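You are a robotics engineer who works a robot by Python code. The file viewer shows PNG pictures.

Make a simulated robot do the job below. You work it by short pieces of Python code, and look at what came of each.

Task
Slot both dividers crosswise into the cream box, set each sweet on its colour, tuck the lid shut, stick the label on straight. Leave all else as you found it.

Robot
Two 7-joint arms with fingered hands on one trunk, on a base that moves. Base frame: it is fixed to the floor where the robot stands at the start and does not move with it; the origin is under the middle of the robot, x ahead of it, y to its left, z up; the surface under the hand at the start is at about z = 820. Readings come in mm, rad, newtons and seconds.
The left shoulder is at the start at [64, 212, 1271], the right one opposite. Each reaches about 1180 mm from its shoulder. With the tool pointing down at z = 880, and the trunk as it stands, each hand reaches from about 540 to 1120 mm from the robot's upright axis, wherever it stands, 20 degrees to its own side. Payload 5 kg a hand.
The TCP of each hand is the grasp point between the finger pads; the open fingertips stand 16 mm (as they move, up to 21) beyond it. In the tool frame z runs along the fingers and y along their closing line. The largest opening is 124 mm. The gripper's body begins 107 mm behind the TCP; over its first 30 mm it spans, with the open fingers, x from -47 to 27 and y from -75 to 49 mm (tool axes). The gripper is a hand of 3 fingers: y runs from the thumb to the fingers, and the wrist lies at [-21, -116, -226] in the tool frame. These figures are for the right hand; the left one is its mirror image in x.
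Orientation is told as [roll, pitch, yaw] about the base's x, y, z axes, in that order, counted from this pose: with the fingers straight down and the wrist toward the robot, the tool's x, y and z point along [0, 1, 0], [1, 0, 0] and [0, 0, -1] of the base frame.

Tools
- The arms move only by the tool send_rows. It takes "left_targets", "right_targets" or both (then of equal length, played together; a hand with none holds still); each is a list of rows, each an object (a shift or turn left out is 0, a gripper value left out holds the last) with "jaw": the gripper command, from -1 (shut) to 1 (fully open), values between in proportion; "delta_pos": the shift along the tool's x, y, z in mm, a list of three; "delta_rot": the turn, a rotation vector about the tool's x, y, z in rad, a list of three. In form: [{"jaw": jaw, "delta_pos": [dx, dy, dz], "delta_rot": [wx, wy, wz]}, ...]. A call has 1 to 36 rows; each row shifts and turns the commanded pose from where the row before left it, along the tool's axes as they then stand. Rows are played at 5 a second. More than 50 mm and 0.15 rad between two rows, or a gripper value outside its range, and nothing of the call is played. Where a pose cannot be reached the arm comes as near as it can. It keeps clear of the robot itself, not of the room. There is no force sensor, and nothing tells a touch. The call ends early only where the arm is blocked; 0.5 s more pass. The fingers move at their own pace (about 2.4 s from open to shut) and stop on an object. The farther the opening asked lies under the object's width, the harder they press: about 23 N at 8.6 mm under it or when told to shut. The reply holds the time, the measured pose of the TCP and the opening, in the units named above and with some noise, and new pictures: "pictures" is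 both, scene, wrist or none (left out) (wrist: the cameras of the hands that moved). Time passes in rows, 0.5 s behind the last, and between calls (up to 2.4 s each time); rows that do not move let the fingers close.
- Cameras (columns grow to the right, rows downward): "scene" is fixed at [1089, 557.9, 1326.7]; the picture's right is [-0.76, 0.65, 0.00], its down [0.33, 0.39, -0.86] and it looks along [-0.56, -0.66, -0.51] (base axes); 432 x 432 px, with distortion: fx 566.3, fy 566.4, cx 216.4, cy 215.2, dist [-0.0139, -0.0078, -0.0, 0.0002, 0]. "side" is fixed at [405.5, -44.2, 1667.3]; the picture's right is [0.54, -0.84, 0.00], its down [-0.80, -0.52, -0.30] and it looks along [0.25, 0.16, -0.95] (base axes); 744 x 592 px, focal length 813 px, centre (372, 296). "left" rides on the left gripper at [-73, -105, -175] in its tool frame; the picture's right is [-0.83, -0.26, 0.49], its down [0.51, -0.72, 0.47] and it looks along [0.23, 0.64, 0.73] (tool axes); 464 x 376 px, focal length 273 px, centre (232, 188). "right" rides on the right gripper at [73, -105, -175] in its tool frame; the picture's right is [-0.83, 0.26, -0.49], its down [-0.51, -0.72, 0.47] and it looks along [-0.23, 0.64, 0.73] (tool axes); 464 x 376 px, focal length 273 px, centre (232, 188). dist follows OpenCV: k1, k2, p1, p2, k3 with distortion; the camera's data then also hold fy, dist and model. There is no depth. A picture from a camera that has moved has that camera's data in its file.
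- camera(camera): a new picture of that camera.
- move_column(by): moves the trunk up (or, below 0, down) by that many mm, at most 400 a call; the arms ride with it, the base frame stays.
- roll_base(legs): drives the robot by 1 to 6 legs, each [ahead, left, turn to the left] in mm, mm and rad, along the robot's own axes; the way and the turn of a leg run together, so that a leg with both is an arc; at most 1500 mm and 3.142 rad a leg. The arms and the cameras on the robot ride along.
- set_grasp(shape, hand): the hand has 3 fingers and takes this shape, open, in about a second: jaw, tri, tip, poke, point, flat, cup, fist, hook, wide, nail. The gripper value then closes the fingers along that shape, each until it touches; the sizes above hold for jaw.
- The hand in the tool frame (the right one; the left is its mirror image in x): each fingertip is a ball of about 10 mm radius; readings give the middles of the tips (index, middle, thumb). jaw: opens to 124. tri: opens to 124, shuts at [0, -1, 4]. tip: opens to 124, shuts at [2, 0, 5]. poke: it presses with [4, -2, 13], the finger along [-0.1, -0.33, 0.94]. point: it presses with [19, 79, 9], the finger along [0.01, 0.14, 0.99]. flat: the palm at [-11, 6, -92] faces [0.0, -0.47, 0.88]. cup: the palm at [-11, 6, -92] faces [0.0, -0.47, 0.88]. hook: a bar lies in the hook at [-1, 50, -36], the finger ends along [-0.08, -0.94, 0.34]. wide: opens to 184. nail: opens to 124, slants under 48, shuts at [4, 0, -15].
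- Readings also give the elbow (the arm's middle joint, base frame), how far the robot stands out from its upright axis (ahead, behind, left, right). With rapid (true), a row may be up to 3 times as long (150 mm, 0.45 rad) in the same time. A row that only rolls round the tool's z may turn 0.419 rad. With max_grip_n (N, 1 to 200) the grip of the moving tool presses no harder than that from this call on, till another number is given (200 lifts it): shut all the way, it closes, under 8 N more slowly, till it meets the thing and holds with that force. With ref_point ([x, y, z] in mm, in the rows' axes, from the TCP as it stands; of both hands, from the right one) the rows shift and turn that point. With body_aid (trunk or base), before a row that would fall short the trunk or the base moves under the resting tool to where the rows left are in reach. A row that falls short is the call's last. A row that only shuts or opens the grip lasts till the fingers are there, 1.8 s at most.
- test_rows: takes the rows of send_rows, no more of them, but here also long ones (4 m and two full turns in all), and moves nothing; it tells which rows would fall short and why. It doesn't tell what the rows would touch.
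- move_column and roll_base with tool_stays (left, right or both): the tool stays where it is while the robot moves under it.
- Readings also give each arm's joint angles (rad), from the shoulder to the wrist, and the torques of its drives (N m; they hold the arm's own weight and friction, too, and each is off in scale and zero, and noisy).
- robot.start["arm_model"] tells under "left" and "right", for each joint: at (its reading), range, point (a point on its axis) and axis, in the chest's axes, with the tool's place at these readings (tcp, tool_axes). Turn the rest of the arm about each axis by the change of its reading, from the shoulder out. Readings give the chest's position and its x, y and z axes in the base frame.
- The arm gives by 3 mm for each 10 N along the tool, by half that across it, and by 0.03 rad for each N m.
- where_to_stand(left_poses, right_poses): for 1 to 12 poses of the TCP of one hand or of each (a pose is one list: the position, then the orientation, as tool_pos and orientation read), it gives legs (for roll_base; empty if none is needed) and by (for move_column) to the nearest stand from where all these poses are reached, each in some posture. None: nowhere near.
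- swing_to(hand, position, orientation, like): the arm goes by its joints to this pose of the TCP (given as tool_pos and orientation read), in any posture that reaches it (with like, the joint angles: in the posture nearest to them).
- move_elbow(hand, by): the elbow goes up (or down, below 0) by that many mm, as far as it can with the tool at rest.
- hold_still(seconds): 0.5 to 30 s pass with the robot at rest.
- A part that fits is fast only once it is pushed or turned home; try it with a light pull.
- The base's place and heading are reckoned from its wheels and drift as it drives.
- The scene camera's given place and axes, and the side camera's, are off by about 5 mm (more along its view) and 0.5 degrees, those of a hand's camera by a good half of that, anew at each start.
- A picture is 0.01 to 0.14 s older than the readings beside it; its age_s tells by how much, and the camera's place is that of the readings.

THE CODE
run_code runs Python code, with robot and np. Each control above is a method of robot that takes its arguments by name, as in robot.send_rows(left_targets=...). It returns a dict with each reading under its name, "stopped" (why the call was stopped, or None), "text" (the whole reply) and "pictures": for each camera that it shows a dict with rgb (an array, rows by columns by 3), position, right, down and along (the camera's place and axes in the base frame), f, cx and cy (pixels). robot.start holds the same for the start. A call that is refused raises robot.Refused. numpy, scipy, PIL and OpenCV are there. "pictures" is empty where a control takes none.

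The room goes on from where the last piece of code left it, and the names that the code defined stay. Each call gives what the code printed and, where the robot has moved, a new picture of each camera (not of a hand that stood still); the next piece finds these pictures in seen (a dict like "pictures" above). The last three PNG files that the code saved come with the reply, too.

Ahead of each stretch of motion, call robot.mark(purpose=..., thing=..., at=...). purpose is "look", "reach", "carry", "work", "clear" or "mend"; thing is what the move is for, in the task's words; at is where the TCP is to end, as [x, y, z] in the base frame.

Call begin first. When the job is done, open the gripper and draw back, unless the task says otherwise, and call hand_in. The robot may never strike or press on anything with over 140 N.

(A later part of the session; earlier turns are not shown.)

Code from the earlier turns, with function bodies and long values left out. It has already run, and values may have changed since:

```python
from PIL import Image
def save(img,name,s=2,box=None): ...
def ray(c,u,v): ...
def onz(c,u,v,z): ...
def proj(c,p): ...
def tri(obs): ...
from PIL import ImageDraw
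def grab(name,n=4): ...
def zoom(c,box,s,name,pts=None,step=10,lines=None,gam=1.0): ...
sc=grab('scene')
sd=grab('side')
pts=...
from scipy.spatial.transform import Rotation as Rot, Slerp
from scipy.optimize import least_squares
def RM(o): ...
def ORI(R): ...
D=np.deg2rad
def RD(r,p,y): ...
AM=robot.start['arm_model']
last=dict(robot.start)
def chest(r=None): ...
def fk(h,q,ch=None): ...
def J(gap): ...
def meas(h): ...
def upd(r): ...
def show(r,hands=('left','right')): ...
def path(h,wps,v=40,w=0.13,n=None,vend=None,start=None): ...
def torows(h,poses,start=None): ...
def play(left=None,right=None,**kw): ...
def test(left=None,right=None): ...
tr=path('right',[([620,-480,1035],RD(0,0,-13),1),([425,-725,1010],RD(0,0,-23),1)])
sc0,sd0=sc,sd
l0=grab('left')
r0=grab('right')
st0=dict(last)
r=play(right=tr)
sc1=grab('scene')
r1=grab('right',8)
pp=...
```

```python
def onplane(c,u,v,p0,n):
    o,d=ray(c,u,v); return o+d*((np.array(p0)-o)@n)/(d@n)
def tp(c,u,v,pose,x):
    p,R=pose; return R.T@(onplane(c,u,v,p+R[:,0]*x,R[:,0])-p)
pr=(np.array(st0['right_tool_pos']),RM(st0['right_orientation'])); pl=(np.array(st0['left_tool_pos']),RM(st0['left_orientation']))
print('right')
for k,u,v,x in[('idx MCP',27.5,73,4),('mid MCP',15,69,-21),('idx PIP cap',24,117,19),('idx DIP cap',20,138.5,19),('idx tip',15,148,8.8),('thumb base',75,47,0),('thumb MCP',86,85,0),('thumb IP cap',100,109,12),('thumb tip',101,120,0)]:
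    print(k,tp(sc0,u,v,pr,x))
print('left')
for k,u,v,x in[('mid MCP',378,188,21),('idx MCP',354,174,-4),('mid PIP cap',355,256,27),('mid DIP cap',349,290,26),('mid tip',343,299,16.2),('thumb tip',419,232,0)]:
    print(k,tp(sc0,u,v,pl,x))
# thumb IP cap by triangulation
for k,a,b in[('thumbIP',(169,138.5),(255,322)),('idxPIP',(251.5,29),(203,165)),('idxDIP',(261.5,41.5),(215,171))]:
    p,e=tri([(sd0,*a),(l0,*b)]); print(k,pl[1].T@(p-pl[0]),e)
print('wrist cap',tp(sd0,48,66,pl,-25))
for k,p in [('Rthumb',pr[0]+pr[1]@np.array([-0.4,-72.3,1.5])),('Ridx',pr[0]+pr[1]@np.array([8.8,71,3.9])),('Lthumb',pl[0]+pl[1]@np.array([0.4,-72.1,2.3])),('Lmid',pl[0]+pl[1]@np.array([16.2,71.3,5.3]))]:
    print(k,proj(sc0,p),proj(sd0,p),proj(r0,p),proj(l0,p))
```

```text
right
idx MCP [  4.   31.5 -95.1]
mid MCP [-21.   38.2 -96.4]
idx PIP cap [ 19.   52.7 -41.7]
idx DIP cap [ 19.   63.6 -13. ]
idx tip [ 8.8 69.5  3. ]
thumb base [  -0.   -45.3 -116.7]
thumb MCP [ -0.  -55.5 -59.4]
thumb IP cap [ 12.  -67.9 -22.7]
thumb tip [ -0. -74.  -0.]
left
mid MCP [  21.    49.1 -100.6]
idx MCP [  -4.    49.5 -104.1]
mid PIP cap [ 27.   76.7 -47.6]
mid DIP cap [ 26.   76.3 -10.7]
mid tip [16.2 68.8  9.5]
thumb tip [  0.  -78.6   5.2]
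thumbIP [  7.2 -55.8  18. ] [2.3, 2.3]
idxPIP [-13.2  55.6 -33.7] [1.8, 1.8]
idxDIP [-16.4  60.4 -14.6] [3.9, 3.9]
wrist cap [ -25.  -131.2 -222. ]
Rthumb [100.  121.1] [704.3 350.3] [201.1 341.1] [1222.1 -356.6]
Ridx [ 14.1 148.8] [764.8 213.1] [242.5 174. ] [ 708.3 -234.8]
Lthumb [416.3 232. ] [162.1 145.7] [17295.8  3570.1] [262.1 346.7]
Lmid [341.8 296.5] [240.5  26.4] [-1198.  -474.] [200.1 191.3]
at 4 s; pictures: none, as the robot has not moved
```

```python
def swivel(h,S,E,W):
    a=(W-S)/np.linalg.norm(W-S); d=np.array([0,0,-1.]); d-=a*(d@a); d/=np.linalg.norm(d)
    s=np.cross(a,d)*(1 if h=='left' else -1)
    e=E-S; return np.arctan2(e@s,e@d)
for h,r_ in(('left',st0),('right',st0),('right',last)):
    p,R,P,A=fk(h,r_[h+'_joint angles'],chest(r_)); print(h,np.rad2deg(swivel(h,P[1],P[3],P[5])), np.linalg.norm(P[3]-P[1]),np.linalg.norm(P[5]-P[3]))
def armspheres(h,q,ch=None):
    p,R,P,A=fk(h,q,ch); W=P[5]; E=P[3]; a=A[4]*np.sign(A[4]@(W-E))
    S=[(E,62)]
    for d,rad in[(0,58),(60,52),(110,62),(160,78),(210,84),(260,78),(320,55),(380,52)]: S.append((W-a*d,rad))
    S.append((P[6],45))
    for t in(.3,.55,.8): S.append((P[1]+(E-P[1])*t,55))
    return S
def drawS(c,S,name,s=2):
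    im=Image.fromarray(c['rgb']); im=im.resize((im.width*s,im.height*s),Image.BICUBIC); d=ImageDraw.Draw(im)
    for p,rad in S:
        z=(p-c['position'])@c['along']
        if z<30: continue
        u,v=(proj(c,p)+.5)*s; rr=rad*c['f']/z*s; d.ellipse([u-rr,v-rr,u+rr,v+rr],outline=(0,255,0))
    im.save(name)
S=armspheres('left',st0['left_joint angles'],chest(st0))+armspheres('right',st0['right_joint angles'],chest(st0))
drawS(sc0,S,'a.png',3);drawS(sd0,S,'b.png',2)
```

```text
left 26.45383165607624 479.7104286501124 443.0369126560153
right 21.08396223024582 479.73758699591536 443.05198337252773
right 31.43770304177549 479.74823313413845 443.0734801890397
at 4 s; pictures: a.png, b.png
```

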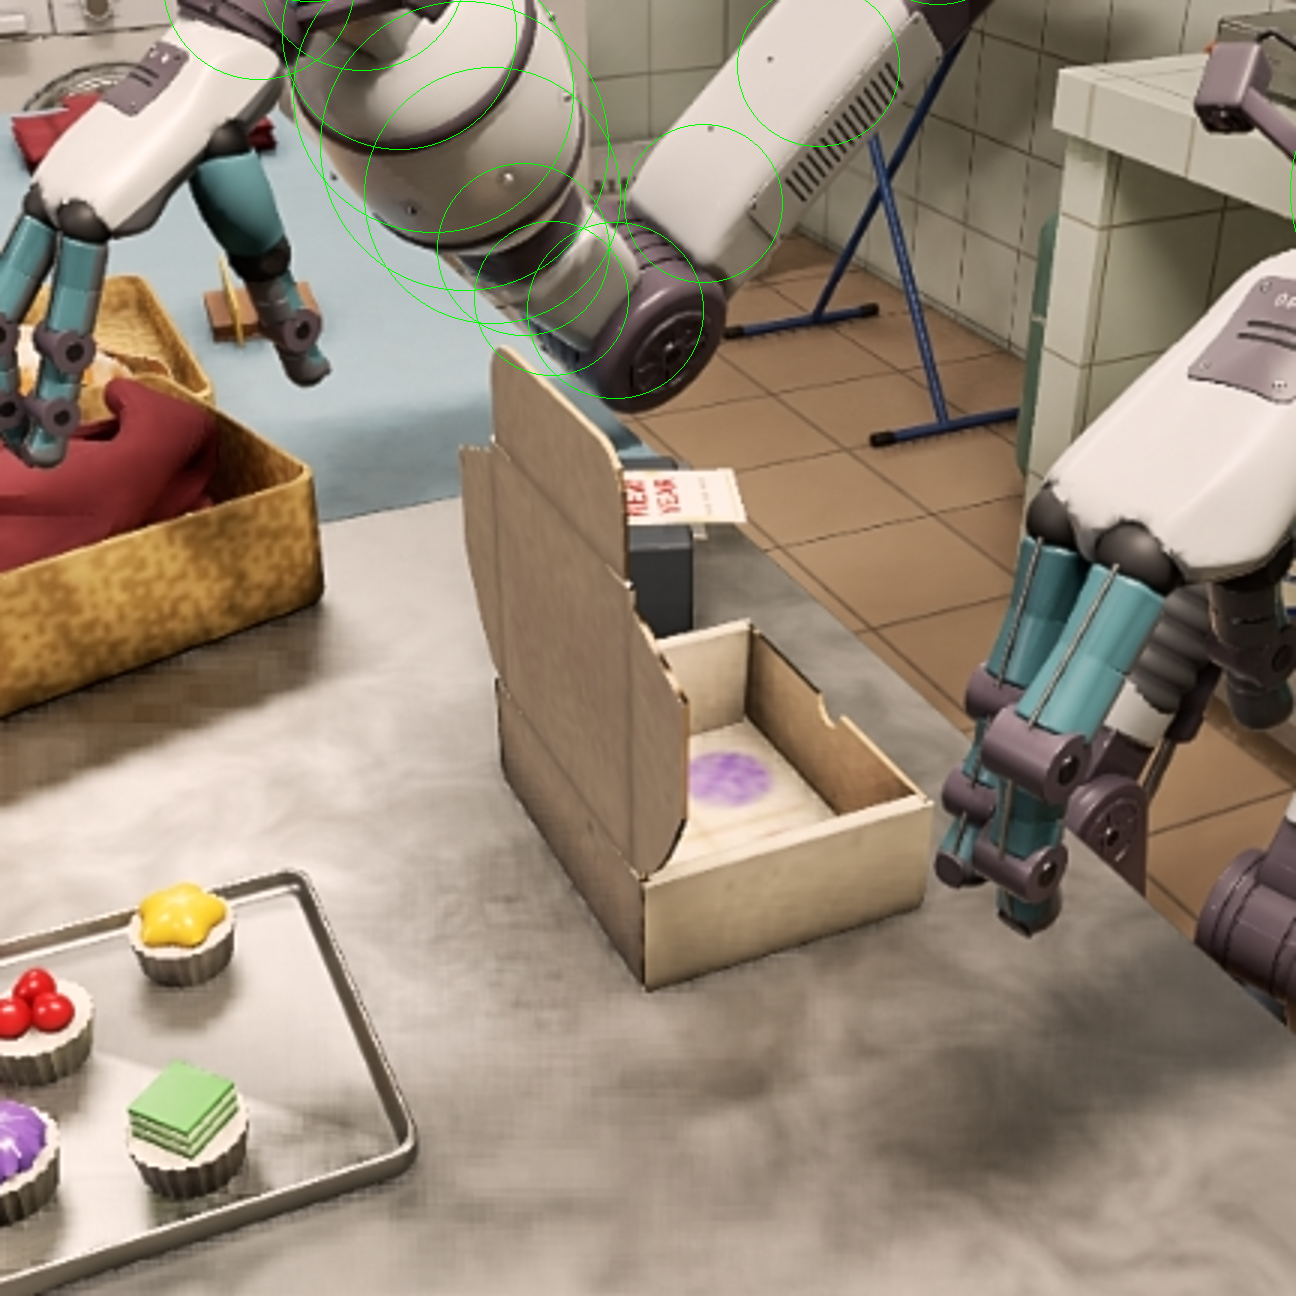

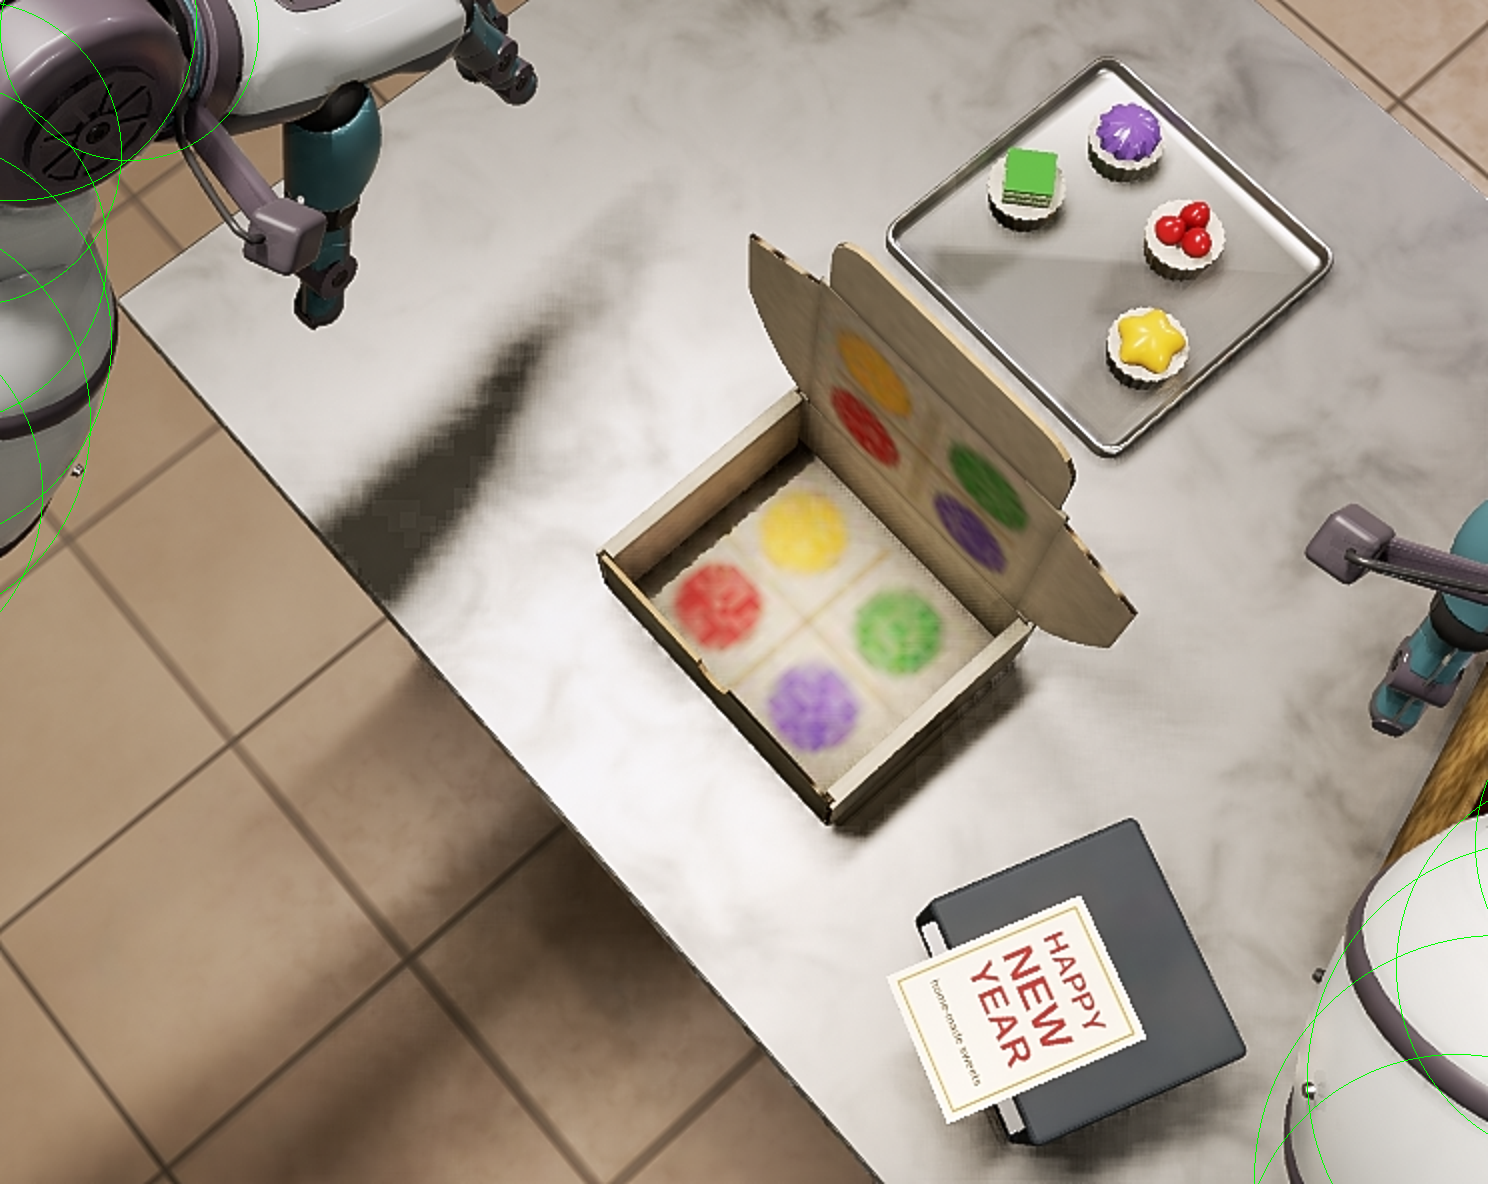

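```python
zoom(l0,(305,0,464,190),7,'a.png')
zoom(r0,(0,45,170,205),7,'b.png')
def circ(c,box,s,name,cs,gam=1.0,step=10):
    zoom(c,box,s,name,gam=gam,step=step); im=Image.open(name); d=ImageDraw.Draw(im)
    for p,rad in cs:
        p=np.array(p,float); o=np.array(c['position']); a=(p-o); L=np.linalg.norm(a); a/=L
        e1=np.cross(a,[0.1,0.2,1]);e1/=np.linalg.norm(e1);e2=np.cross(a,e1)
        P=[(proj(c,p+rad*(np.cos(t)*e1+np.sin(t)*e2))+.5-box[:2])*s for t in np.linspace(0,2*np.pi,40)]
        d.line([tuple(x) for x in P],fill=(255,0,0))
    im.save(name)
def tips(h,r=None):
    r=r or last; p=np.array(r[h+'_tool_pos']);R=RM(r[h+'_orientation']); return [p+R@np.array(t) for t in r[h+'_fingertips']]
circ(r0,(175,135,305,376),5,'c.png',[(t,10) for t in tips('right',st0)],gam=0.6)
```

```text
at 4 s; pictures: a.png, b.png, c.png
```

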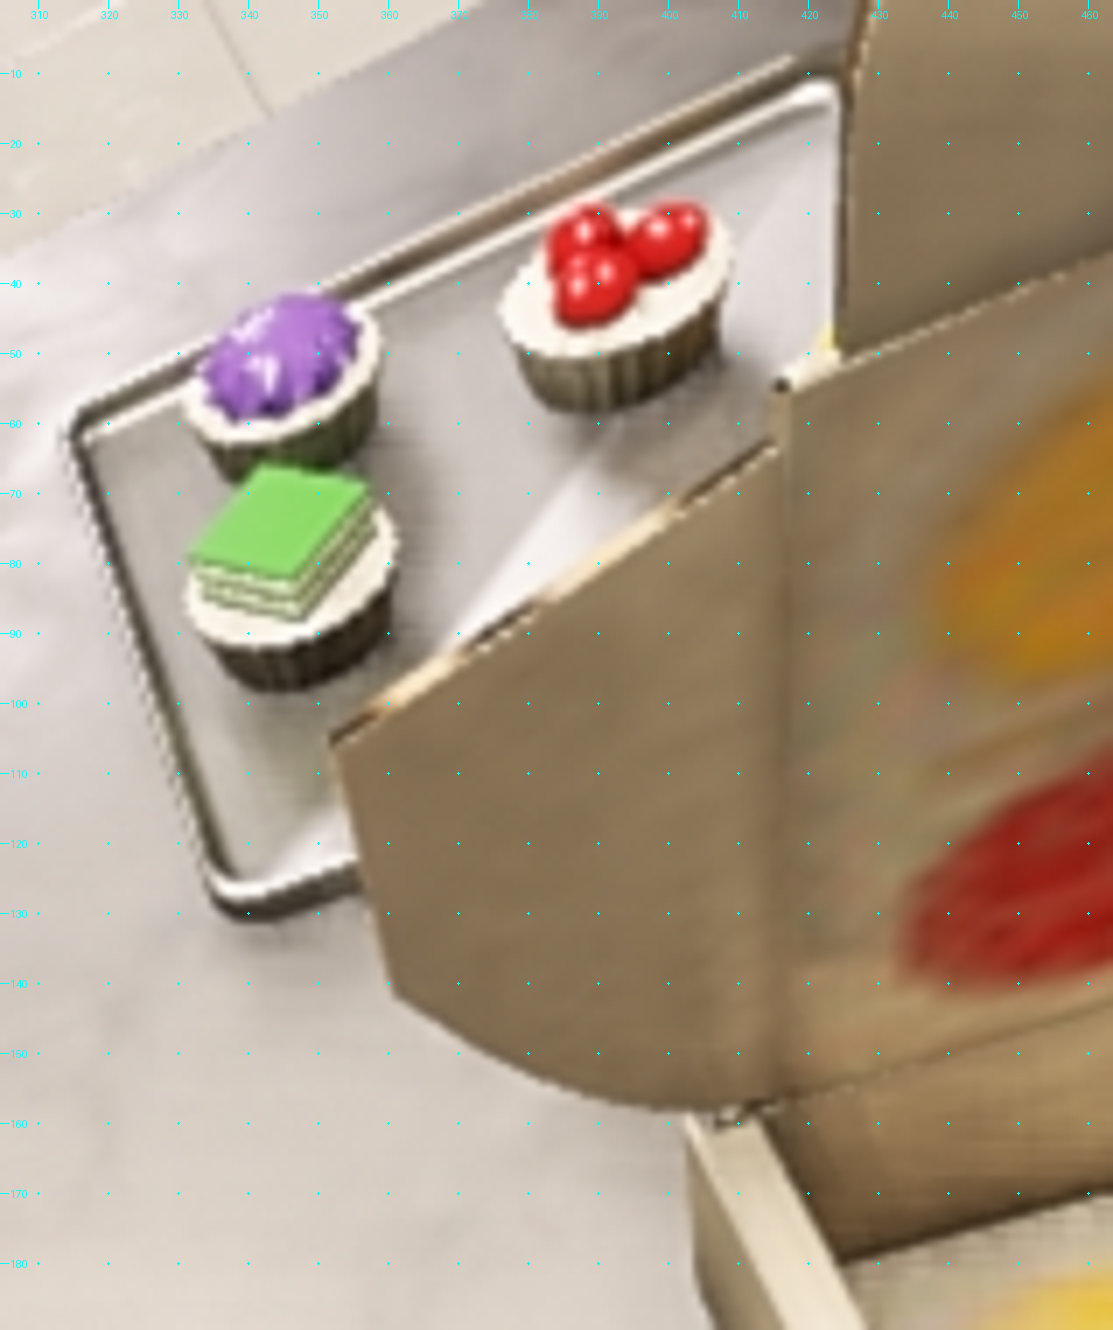

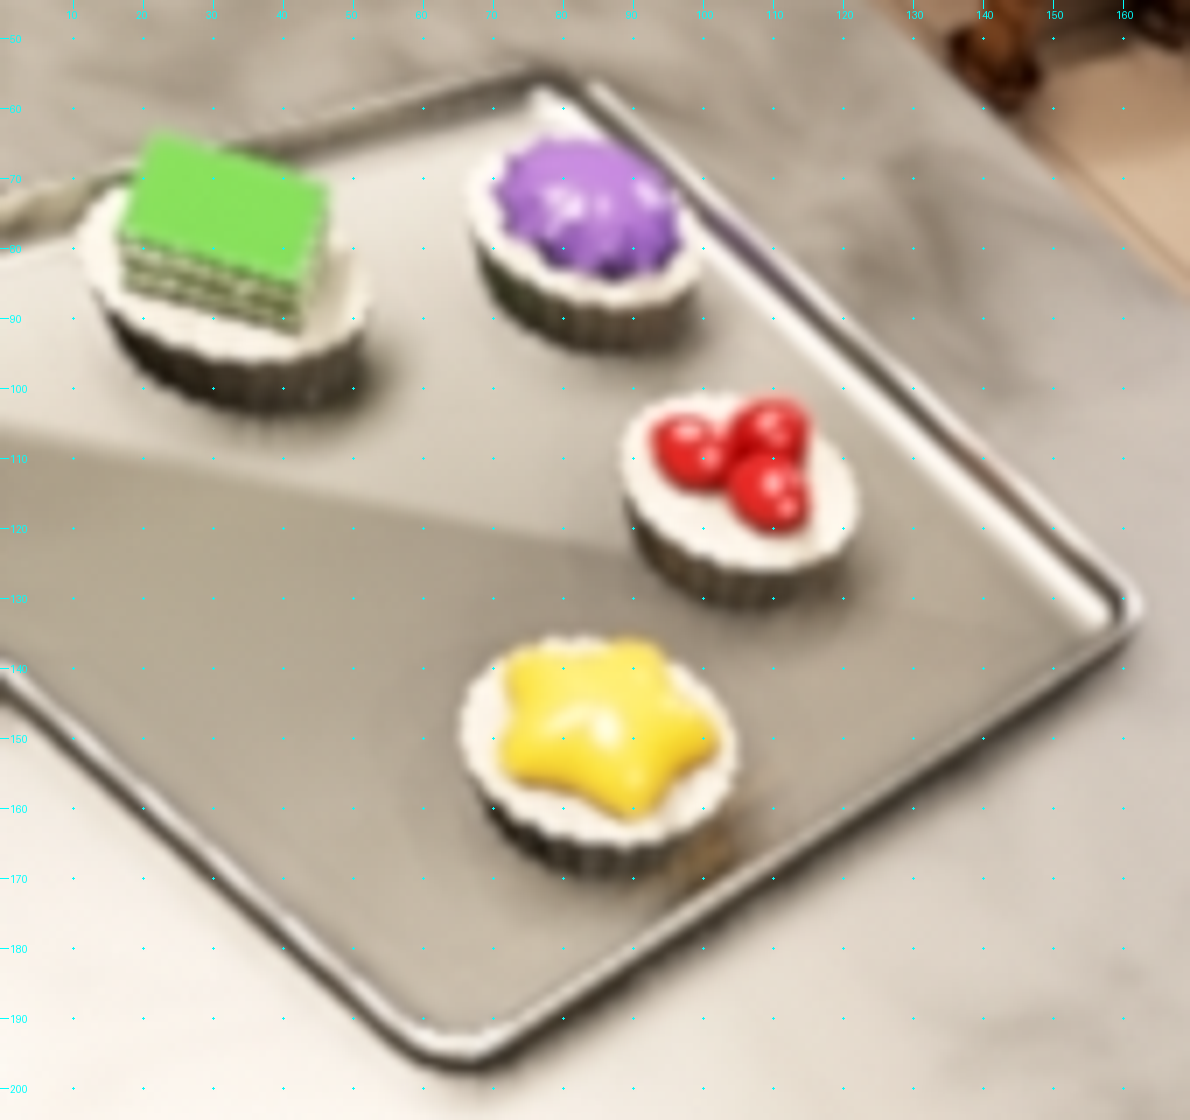

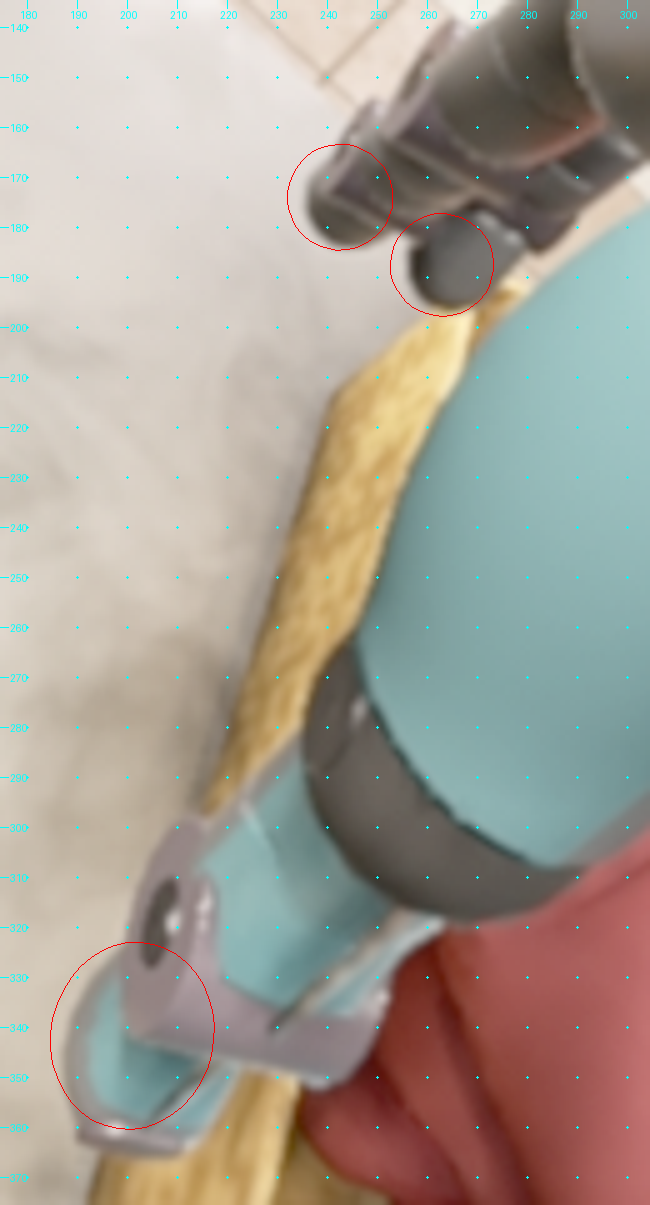

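```python
circ(l0,(160,135,290,376),5,'a.png',[(t,9) for t in tips('left',st0)],gam=0.6)
circ(sd0,(130,0,290,175),6,'b.png',[(t,9.5) for t in tips('left',st0)],gam=0.6)
circ(sd0,(645,240,744,380),7,'c.png',[(t,9.5) for t in tips('right',st0)],gam=0.6)
```

```text
at 4 s; pictures: a.png, b.png, c.png
```

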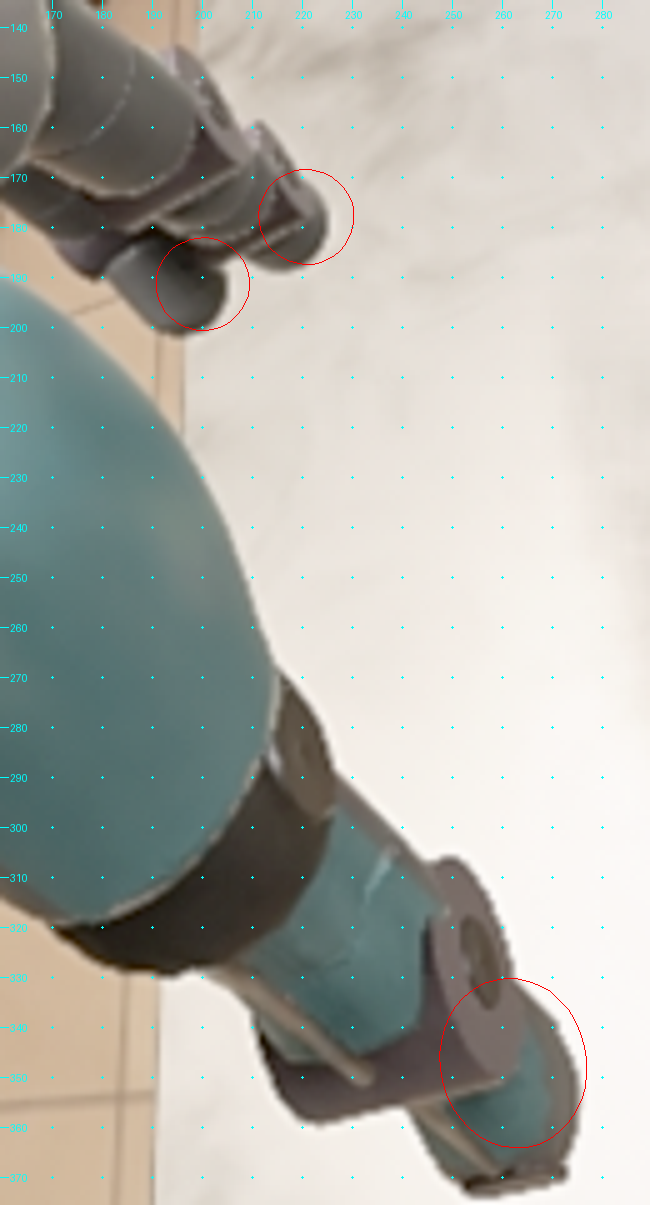

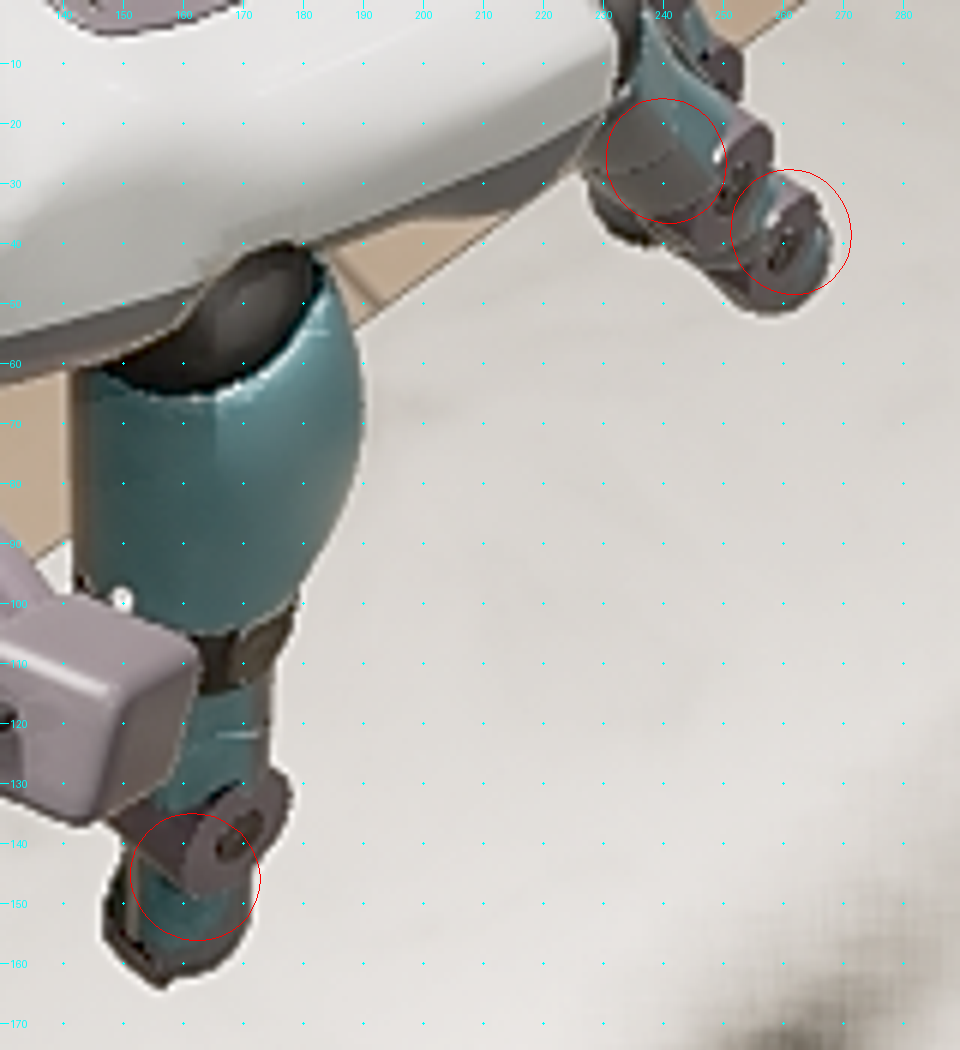

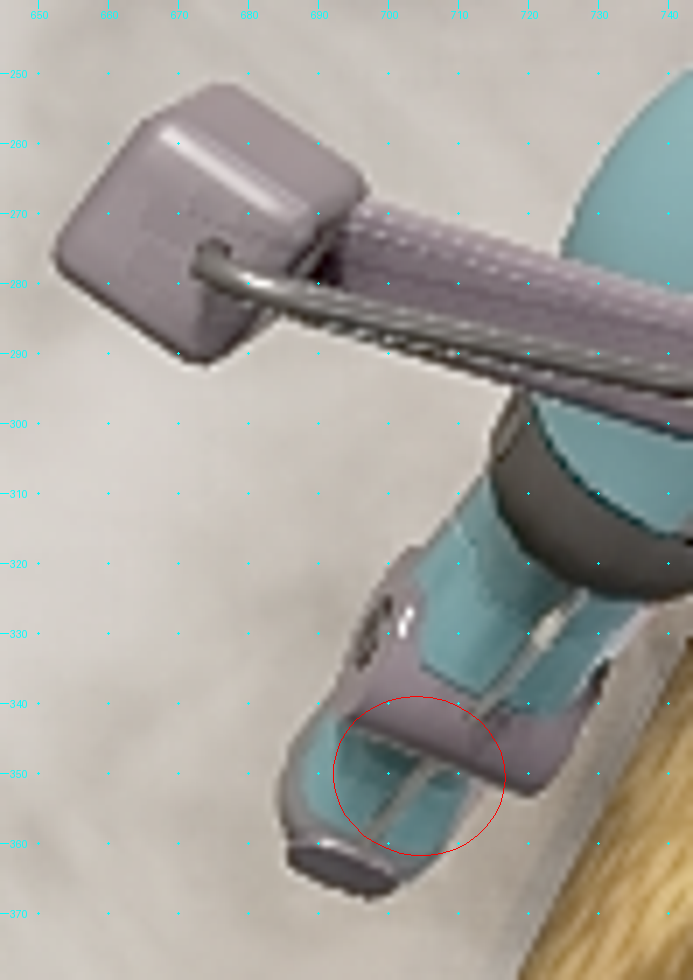

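```python
CAM=['scene','side','left','right']
corr={k:np.zeros(6) for k in CAM}
def cname(c):
    sh=c['rgb'].shape
    return c.get('name') or ('scene' if sh[0]==432 else 'side')
for c,n in((l0,'left'),(r0,'right'),(r1,'right')): c['name']=n
def CC(c,x=None):
    if c.get('fixed'): return c
    x=corr[cname(c)] if x is None else x
    R=np.array([c['right'],c['down'],c['along']]).T
    R2=R@Rot.from_rotvec(x[3:]).as_matrix(); d=dict(c)
    d.update(position=np.array(c['position'])+R@x[:3],right=R2[:,0],down=R2[:,1],along=R2[:,2],fixed=True,cx=c['cx']-.5,cy=c['cy']-.5); return d
OBS={};KN=[]
def ob(name,*o,s=0.6):
    OBS.setdefault(name,[]).extend([(c,u,v,s) for c,u,v in o])
gs=[(504,73.5),(528,77),(526,97),(501.5,94)]
def near(c,p,L):
    q=proj(c,p); return min(L,key=lambda a:np.linalg.norm(q-a))
gc={'sc':[(58.5,352.3),(77.7,360.7),(62.3,377.3),(42.3,369.5)],'l':[(341.7,65.7),(357.3,69.3),(346,82),(331.3,79)],'r':[(21.7,63),(46.7,71),(42.3,85),(16,77.3)]}
for i,g in enumerate(gs):
    p=onz(sd0,*g,854); ob('g%d'%i,(sd0,*g),(sc0,*near(sc0,p,gc['sc'])),(l0,*near(l0,p,gc['l'])),(r0,*near(r0,p,gc['r'])),s=0.5)
ob('ch0',(sd0,584.5,114.5),(sc0,17,337),(l0,389.5,40.5),(r0,98.5,109))
ob('ch1',(sd0,597,107),(sc0,2.5,339),(l0,387.5,34),(r0,109.5,107))
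ob('ch2',(sd0,597.5,120.5),(sc0,11.5,328.5),(l0,399.5,34),(r0,109.5,115))
ob('Lwing tip',(sc0,228,232.5),(sd0,375.5,117.5),(l0,351.7,105.3),s=.8)
ob('Lwing low',(sc0,228,273),(sd0,374,144),(l0,360.7,141.5),s=1)
ob('LB top',(sc0,214.5,294),(sd0,398.5,194),(l0,402.5,159),s=1)
ob('lid L',(sc0,210,195),(sd0,411,140),(l0,416,55),s=1)
for k in['LF top','RF top','RB top','Rwing tip','lid R','purple spot','label c1','label c2']:
    ob(k,(sc0,*pts[k][0]),(sd0,*pts[k][1]),s=.8)
for k,(a,b) in pp.items(): ob(k,(r1,*a),(sc1,*b),s=.6)
tl,tr_=tips('left',st0),tips('right',st0)
KN+=[(l0,tl[1],195.7,192.5,.6),(l0,tl[0],216.2,179.7,.6),(l0,tl[2],259,352,2),(r0,tr_[1],265.2,187.2,.6),(r0,tr_[0],244.8,175,.6),(r0,tr_[2],203.5,345.5,2),
(sd0,tl[2],159.5,150.5,1.2),(sd0,tl[0],257.7,42,.8),(sd0,tl[1],236.5,30.5,1),(sd0,tr_[2],696.5,354,1.5),
(sc0,tr_[2],101,120.5,1),(sc0,tr_[0],15,148.5,1),(sc0,tl[1],343,299,1.5),(sc0,tl[2],419,232,1)]
PT={}
def BA(verbose=True):
    names=list(OBS); p0=[PT.get(k,tri([(CC(c),u,v) for c,u,v,s in OBS[k]])[0]) for k in names]
    sig={'scene':[4,4,7,.007,.007,.007],'side':[4,4,7,.007,.007,.007],'left':[2.3,2.3,3.5,.004,.004,.004],'right':[2.3,2.3,3.5,.004,.004,.004]}
    def res(x,lab=False):
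        cs={k:x[6*i:6*i+6]*sig[k] for i,k in enumerate(CAM)}; cache={}
        def g(c):
            if id(c) not in cache: cache[id(c)]=CC(c,cs[cname(c)])
            return cache[id(c)]
        out=list(x[:24]);L=[]
        for i,k in enumerate(names):
            for c,u,v,s in OBS[k]:
                e=proj(g(c),x[24+3*i:27+3*i])-(u,v); out+=list(e/s); L.append((k,cname(c),e,s))
        for c,p,u,v,s in KN:
            e=proj(g(c),p)-(u,v); out+=list(e/s); L.append(('known',cname(c),e,s))
        return L if lab else np.array(out)
    x0=np.r_[np.concatenate([corr[k]/sig[k] for k in CAM]),np.ravel(p0)]
    sol=least_squares(res,x0,loss='soft_l1',f_scale=2)
    for i,k in enumerate(CAM): corr[k]=sol.x[6*i:6*i+6]*sig[k]; print(k,corr[k][:3],np.round(np.rad2deg(corr[k][3:]),2).tolist())
    for i,k in enumerate(names): PT[k]=sol.x[24+3*i:27+3*i]
    L=res(sol.x,True); print('rms',np.sqrt(np.mean([l[2]**2 for l in L])))
    for l in L:
        if np.abs(l[2]).max()>2*l[3]: print('  big',l)
    if verbose:
        for k in names: print(k,PT[k])
BA()
```

```text
scene [ 4.1 -0.5  5.5] [0.02, -0.53, 0.05]
side [-0.6 -2.8 -4. ] [0.06, 0.27, 0.12]
left [ 3.3 -2.6  1.1] [-0.2, 0.08, 0.23]
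right [-2.1 -0.8  2.4] [0.03, -0.05, 0.01]
rms 0.42923551486528727
g0 [932.1 110.  857.3]
g1 [943.7  84.7 857.1]
g2 [918.3  73.1 857.7]
g3 [907.3  98.6 857.3]
ch0 [941.3   7.1 848.7]
ch1 [956.8  -0.4 848.8]
ch2 [941.1  -9.2 850.1]
Lwing tip [739.2 163.3 990.4]
Lwing low [739.4 163.8 936.9]
LB top [730.6 127.5 879.1]
lid L [ 726.4  116.9 1013.4]
LF top [595.6 164.8 878. ]
RF top [547.3  -6.2 879.9]
RB top [683.8 -44.2 878.8]
Rwing tip [673.8 -78.8 989.9]
lid R [ 686.7  -32.  1010.9]
purple spot [599.3  33.3 822. ]
label c1 [492.3 -71.3 894.6]
label c2 [ 451.6 -127.8  895.1]
far top L [ 496.2 -672.1  859.8]
far top R [ 443.3 -802.2  859.3]
far bot L [ 495.8 -672.6  826. ]
near top L [ 445.8 -663.9  860.5]
near bot L [ 445.5 -664.4  825.2]
blk near L [ 421.9 -669.2  837. ]
blk near R [ 389.7 -751.2  836.9]
blk far R [ 471.4 -784.9  836. ]
blk far L [ 503.8 -703.7  836.7]
at 4 s; pictures: none, as the robot has not moved
```

```python
BY=-15.5; BC=np.array([639.3,60.5,0]); 
def Rz(d): return Rot.from_euler('z',d,degrees=True).as_matrix()
def Rx(d): return Rot.from_euler('x',d,degrees=True).as_matrix()
def Ry(d): return Rot.from_euler('y',d,degrees=True).as_matrix()
def B(u,v,z): return BC+Rz(BY)@np.array([u,v,z],float)
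def iB(p): return Rz(BY).T@(np.array(p,float)-BC)
for k in['LB top','LF top','RF top','RB top','Lwing tip','Lwing low','Rwing tip','lid L','lid R','purple spot','label c1','label c2']: print(k,iB(PT[k]))
C1=CC(r1); sdc=CC(sd0); scc=CC(sc0)
for k,uv in[('near L',(119.7,264.5)),('near slotL',(164.8,284.7)),('near slotR',(170,287.5)),('near R~',(206,303.5)),('far L',(131.7,223.3)),('far slotL',(180.3,247.7)),('far slotR',(184.7,250)),('far R',(228.7,272.2))]: print(k,onz(C1,*uv,860))
for k,uv in[('red',(358.5,302.5)),('yellow',(401.5,266)),('green',(449,315.5)),('purple',(406,353)),('cross',(403,311)),('x1',(445,275)),('in LB',(399,220))]: print(k,iB(onz(sdc,*uv,822.3)))
def jac(h,q,ch):
    p,R,P,A=fk(h,q,ch); return p,R,P,np.array([np.r_[np.cross(A[i],p-P[i]),A[i]*300] for i in range(7)]).T
def ik(h,p,R,q0,ch=None,sw=None,it=30):
    q=np.array(q0,float); ch=ch or chest(); rg=np.array(AM[h]['range'])
    for i in range(it):
        pc,Rc,P,Jm=jac(h,q,ch); e=np.r_[p-pc,Rot.from_matrix(R@Rc.T).as_rotvec()*300]
        if sw is not None:
            s0=swivel(h,P[1],P[3],P[5]); g=np.zeros(7)
            for k in range(4):
                dq=q.copy();dq[k]+=1e-4;PP=fk(h,dq,ch)[2];g[k]=(swivel(h,PP[1],PP[3],PP[5])-s0)/1e-4
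            Jm=np.vstack([Jm,g*30]); e=np.r_[e,(D(sw)-s0)*30]
        if np.linalg.norm(e)<0.05: break
        dq=Jm.T@np.linalg.solve(Jm@Jm.T+1*np.eye(len(e)),e); dq*=min(1,0.3/np.abs(dq).max())
        q=np.clip(q+dq,rg[:,0],rg[:,1])
    return q,np.linalg.norm(e[:6])
q=np.array(st0['right_joint angles'])
for p,R,j in tr: q,e=ik('right',p,R,q,chest(st0))
print(np.round(q,2).tolist(),fk('right',q)[2][3],last['right_joint angles'])
```

```text
LB top [ 70.   89.  879.1]
LF top [-70.   88.8 878. ]
RF top [-70.8 -88.8 879.9]
RB top [ 70.9 -89.  878.8]
Lwing tip [ 68.8 125.8 990.4]
Lwing low [ 68.9 126.3 936.9]
Rwing tip [  70.5 -125.   989.9]
lid L [  68.8   77.6 1013.4]
lid R [  70.4  -76.4 1010.9]
purple spot [-31.3 -36.9 822. ]
label c1 [-106.4 -166.3  894.6]
label c2 [-130.5 -231.6  895.1]
near L [ 445.8 -663.7  860. ]
near slotL [ 425.2 -715.6  860. ]
near slotR [ 422.2 -721.9  860. ]
near R~ [ 404.3 -767.3  860. ]
far L [ 496.2 -671.7  860. ]
far slotL [ 470.9 -734.   860. ]
far slotR [ 468.4 -739.9  860. ]
far R [ 443.  -802.2  860. ]
red [-31.6  39.3 822.3]
yellow [ 32.   39.2 822.3]
green [ 32.  -37.3 822.3]
purple [-31.2 -36.9 822.3]
cross [ -1.9  -0.2 822.3]
x1 [ 60.7  -0.5 822.3]
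in LB [ 67.   81.8 822.3]
[0.42, 0.63, 0.99, 2.03, 0.7, -1.85, -0.13] [  82.1 -519.7  902.5] [0.23, 0.726, 0.986, 2.035, 0.836, -1.726, 0.012]
at 4 s; pictures: none, as the robot has not moved
```

```python
from scipy.spatial import cKDTree
def quad(a,b,c,d,st=8):
    a,b,c,d=map(lambda x:np.array(x,float),(a,b,c,d))
    n=max(2,int(max(np.linalg.norm(b-a),np.linalg.norm(c-d))/st)+1);m=max(2,int(max(np.linalg.norm(d-a),np.linalg.norm(c-b))/st)+1)
    return np.array([(a*(1-s)+b*s)*(1-t)+(d*(1-s)+c*s)*t for s in np.linspace(0,1,n) for t in np.linspace(0,1,m)])
disp=[onz(sdc,u,v,892) for u,v in[(465,449),(567,407),(624,527),(517,573)]]
lab=[onz(sdc,u,v,895) for u,v in[(443,487.5),(540,447),(573,518.5),(473,561.5)]]
print('disp',np.array(disp),'label',np.array(lab))
print('flap top',iB(tri([(scc,168,115.5),(sdc,533,229)])[0]),iB(tri([(scc,201,145),(sdc,427,124)])[0]))
bk=[tri([(CC(sc1),102,155),(sdc,686,455)])]; print('basket corner',bk)
OB={}
OB['table']=quad(B(-186,440,820),B(450,440,820),B(450,-1600,820),B(-186,-1600,820),20)
OB['disp']=np.vstack([quad(*disp),quad(*lab)])
OB['lid']=np.vstack([quad(B(69,-77,880),B(69,77,880),B(69,77,1058),B(69,-77,1058),4),quad(B(69,-125,900),B(69,125,900),B(69,125,992),B(69,-125,992),4)])
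OB['walls']=np.vstack([quad(B(-69,s*81,830),B(69,s*81,830),B(69,s*81,879),B(-69,s*81,879),3) for s in(1,-1)]+[quad(B(-69,s*89,879),B(69,s*89,879),B(69,s*81,879),B(-69,s*81,879),3) for s in(1,-1)]+[quad(B(s*68,-89,830),B(s*68,89,830),B(s*68,89,879),B(s*68,-89,879),3) for s in(1,-1)])
OB['basket']=quad([655,-262,925],[1000,-262,925],[1000,-520,925],[655,-520,925],15)
OB['basket2']=quad([560,-520,875],[800,-560,875],[760,-860,875],[490,-830,875],15)
TR={k:cKDTree(v) for k,v in OB.items()}
def handspheres(h,p,R,gap=10):
    m=1 if h=='right' else -1; g=gap/2
    L=[((4,45,-98),14),((-21,45,-98),14),((-8,20,-110),30),((-12,-15,-130),30),((-18,-50,-155),36),((0,-47,-115),16),((73,-107,-180),22),((40,-95,-180),12)]
    for x0,x1 in((4,8.5),(-21,-16)):
        for t,rad,b in((0,9.5,0),(.18,10.5,3),(.48,12,6),(.75,11,3)): L.append(((x1+(x0-x1)*t,(g+10)*(1-t)+45*t+b,5-103*t),rad))
    for t,rad,b in((0,10.5,0),(.22,12,2),(.52,14,3),(.75,20,0)): L.append(((0,-(g+11)*(1-t)-47*t-b,4-119*t),rad))
    return [(p+R@(np.array(c,float)*[m,1,1]),rad) for c,rad in L]
def clear(S):
    C=np.array([s[0] for s in S]);r=np.array([s[1] for s in S])
    return {k:int((t.query(C)[0]-r).min()) for k,t in TR.items()}
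def up(dz): c=chest(); return (c[0]+[0,0,dz],c[1])
def chk(h,p,R,sws=(20,35,50),dz=0,gap=10):
    print(h,np.array(p),'hand',{k:v for k,v in clear(handspheres(h,np.array(p,float),R,gap)).items() if v<60})
    for sw in sws:
        q,e=ik(h,np.array(p,float),R,st0[h+'_joint angles'],up(dz),sw,80)
        print('   sw',sw,'e',round(e,1),np.round(q,2).tolist(),'elbow',fk(h,q,up(dz))[2][3],{k:v for k,v in clear(armspheres(h,q,up(dz))).items() if v<90})
for dz in(0,100):
    print('dz',dz)
    chk('right',B(-28,0,850),RD(0,0,BY+90),dz=dz)
    chk('left',B(0,32,850),RD(0,0,BY),dz=dz)
    chk('right',[414,-744,853],RD(0,0,-22),dz=dz)
    chk('right',[870,-15,835],RD(0,0,50),dz=dz,gap=50)
    chk('left',[925,90,835],RD(0,0,-70),dz=dz,gap=50)
```

```text
disp [[ 534.5  -69.6  892. ]
 [ 622.2 -132.   892. ]
 [ 552.6 -229.7  892. ]
 [ 464.2 -166.3  892. ]] label [[ 492.4  -70.4  895. ]
 [ 574.  -128.3  895. ]
 [ 533.3 -185.8  895. ]
 [ 451.  -127.3  895. ]]
flap top [  67.2  -64.1 1060.8] [  68.9   58.9 1067.7]
basket corner [(array([ 650.5, -254.4,  906.3]), [14.0, 14.0])]
dz 0
right [612.3  68.  850. ] hand {'table': 16, 'lid': 43, 'walls': 21}
   sw 20 e 0.0 [0.85, 0.16, -0.5, 1.9, 0.78, -1.63, -0.52] elbow [ 289.8 -270.   851.4] {'table': -11, 'disp': -28, 'lid': 28}
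   sw 35 e 0.0 [0.97, 0.32, -0.69, 1.9, 0.91, -1.47, -0.37] elbow [ 326.8 -343.9  891.5] {'table': 10, 'disp': 0, 'lid': 28}
   sw 50 e 0.0 [1.13, 0.47, -0.92, 1.9, 1.03, -1.28, -0.25] elbow [ 366.  -402.8  950.1] {'table': 68, 'disp': 31, 'lid': 28}
left [647.9  91.3 850. ] hand {'table': 16, 'lid': 10, 'walls': 21}
   sw 20 e 0.0 [0.69, 0.26, -0.34, 2.1, 0.25, -1.6, 0.21] elbow [218.4 319.9 830.1] {'table': 70}
   sw 35 e 0.0 [0.79, 0.45, -0.52, 2.1, 0.37, -1.53, 0.43] elbow [247.7 404.5 872.5] {'table': 87}
   sw 50 e 0.0 [0.94, 0.63, -0.74, 2.1, 0.47, -1.44, 0.65] elbow [282.9 473.4 934.6] {}
right [ 414 -744  853] hand {'table': 19, 'basket2': 49}
   sw 20 e 0.0 [0.31, 0.44, 0.99, 1.91, 0.64, -1.58, -0.32] elbow [  37.5 -443.9  851.2] {'table': 77}
   sw 35 e 0.0 [0.12, 0.56, 0.92, 1.91, 0.77, -1.43, -0.15] elbow [ -31.  -490.8  891.5] {}
   sw 50 e 0.0 [-0.07, 0.69, 0.87, 1.91, 0.88, -1.27, 0.0] elbow [ -84.2 -537.8  950.4] {}
right [870 -15 835] hand {'table': 1, 'lid': 40}
   sw 20 e 0.0 [1.16, 0.11, -0.39, 1.27, 0.67, -1.36, -0.5] elbow [ 408.  -253.1  938.9] {'table': 57, 'disp': 0, 'lid': 13, 'basket': 18}
   sw 35 e 0.0 [1.23, 0.24, -0.61, 1.27, 0.84, -1.25, -0.37] elbow [ 423.  -308.2  967.3] {'table': 83, 'disp': 26, 'lid': 37, 'basket': 9}
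   sw 50 e 0.0 [1.34, 0.35, -0.86, 1.27, 1.01, -1.12, -0.27] elbow [ 440.4 -353.3 1008.7] {'disp': 61, 'lid': 60, 'basket': 18}
left [925  90 835] hand {'table': 2}
   sw 20 e 0.0 [1.36, 0.13, -0.33, 0.85, 0.91, -1.42, -1.06] elbow [ 468.   262.2 1017.6] {'lid': 1, 'walls': 87}
   sw 35 e 0.0 [1.41, 0.23, -0.57, 0.85, 1.13, -1.33, -1.0] elbow [ 472.8  298.6 1036. ] {'lid': 19}
   sw 50 e 0.0 [1.48, 0.3, -0.83, 0.85, 1.36, -1.22, -0.96] elbow [ 479.7  328.8 1062.9] {'lid': 37}
dz 100
right [612.3  68.  850. ] hand {'table': 16, 'lid': 43, 'walls': 21}
   sw 20 e 0.0 [0.76, 0.17, -0.53, 1.78, 0.74, -1.46, -0.64] elbow [ 249.  -276.1  932.8] {'table': 63, 'disp': 18, 'lid': 28}
   sw 35 e 0.0 [0.88, 0.33, -0.73, 1.78, 0.87, -1.31, -0.49] elbow [ 289.5 -344.6  968.4] {'table': 86, 'disp': 36, 'lid': 28}
   sw 50 e 0.0 [1.04, 0.46, -0.96, 1.78, 0.98, -1.14, -0.35] elbow [ 334.4 -398.2 1020.6] {'disp': 64, 'lid': 28}
left [647.9  91.3 850. ] hand {'table': 16, 'lid': 10, 'walls': 21}
   sw 20 e 0.0 [0.58, 0.26, -0.36, 1.98, 0.2, -1.38, 0.19] elbow [169.1 321.2 916.1] {}
   sw 35 e 0.0 [0.68, 0.45, -0.55, 1.98, 0.29, -1.33, 0.41] elbow [203.5 401.4 953.5] {}
   sw 50 e 0.0 [0.83, 0.62, -0.78, 1.98, 0.36, -1.25, 0.63] elbow [ 246.5  466.  1008.2] {}
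right [ 414 -744  853] hand {'table': 19, 'basket2': 49}
   sw 20 e 0.0 [0.29, 0.35, 0.96, 1.79, 0.6, -1.39, -0.41] elbow [  25.5 -403.7  932.3] {}
   sw 35 e 0.0 [0.12, 0.47, 0.86, 1.79, 0.72, -1.26, -0.24] elbow [ -37.3 -453.4  968.2] {}
   sw 50 e 0.0 [-0.04, 0.61, 0.77, 1.79, 0.81, -1.12, -0.08] elbow [ -84.5 -505.5 1020.7] {}
right [870 -15 835] hand {'table': 1, 'lid': 40}
   sw 20 e 0.0 [1.1, 0.1, -0.4, 1.13, 0.67, -1.19, -0.59] elbow [ 389.7 -245.7 1020.2] {'disp': 47, 'lid': 20, 'basket': 49}
   sw 35 e 0.0 [1.17, 0.21, -0.64, 1.13, 0.84, -1.09, -0.47] elbow [ 405.9 -294.  1044.3] {'disp': 64, 'lid': 42, 'basket': 44}
   sw 50 e 0.0 [1.27, 0.31, -0.89, 1.13, 1.01, -0.97, -0.37] elbow [ 425.5 -333.4 1079.4] {'lid': 63, 'basket': 53}
left [925  90 835] hand {'table': 2}
   sw 20 e 0.0 [1.36, 0.1, -0.34, 0.63, 0.93, -1.26, -1.22] elbow [ 467.4  245.4 1113.7] {'lid': 19}
   sw 35 e 0.0 [1.39, 0.17, -0.59, 0.63, 1.16, -1.19, -1.17] elbow [ 472.   270.5 1125.9] {'lid': 32}
   sw 50 e 0.0 [1.44, 0.23, -0.85, 0.63, 1.4, -1.11, -1.14] elbow [ 478.7  291.3 1143.8] {'lid': 45}
at 4 s; pictures: none, as the robot has not moved
```

```python
dirR=Rz(-22)@np.array([0,1,0.])
gA=np.array([423.7,-718.75,855.5])+28*dirR
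robot.mark(purpose='reach',thing='first (short) divider',at=gA.tolist())
tr=path('right',[(gA+[0,0,45],RD(0,0,-22),J(24)),(gA,None,None,18)])
r=play(right=tr)
def gr(n,k=4):
    c=grab(n,k); c['name']=n; return c
r2=gr('right'); 
circ(CC(r2),(120,150,340,350),5,'a.png',[(t,9) for t in tips('right')],gam=0.7)
zoom(CC(r2),(120,150,340,350),5,'b.png',pts=[PT['near top L'],PT['near bot L'],PT['far top L'],PT['far bot L'],PT['blk near L'],PT['blk far L']])
```

```text
t 7.1 stopped None
right [433.7, -692.5, 855.0] [ -0.2   0.2 -22.2] gap 24.3 err [-0.5  0.3 -0.5] elbow [-21.1, -469.9, 877.9] q [0.152, 0.518, 0.852, 2.007, 0.695, -1.473, -0.07] tips [[8.9, 22.5, 4.9], [-16.9, 21.3, 5.2], [0.3, -22.8, 3.5]]
at 7 s; pictures: scene, right, side, a.png, b.png
```

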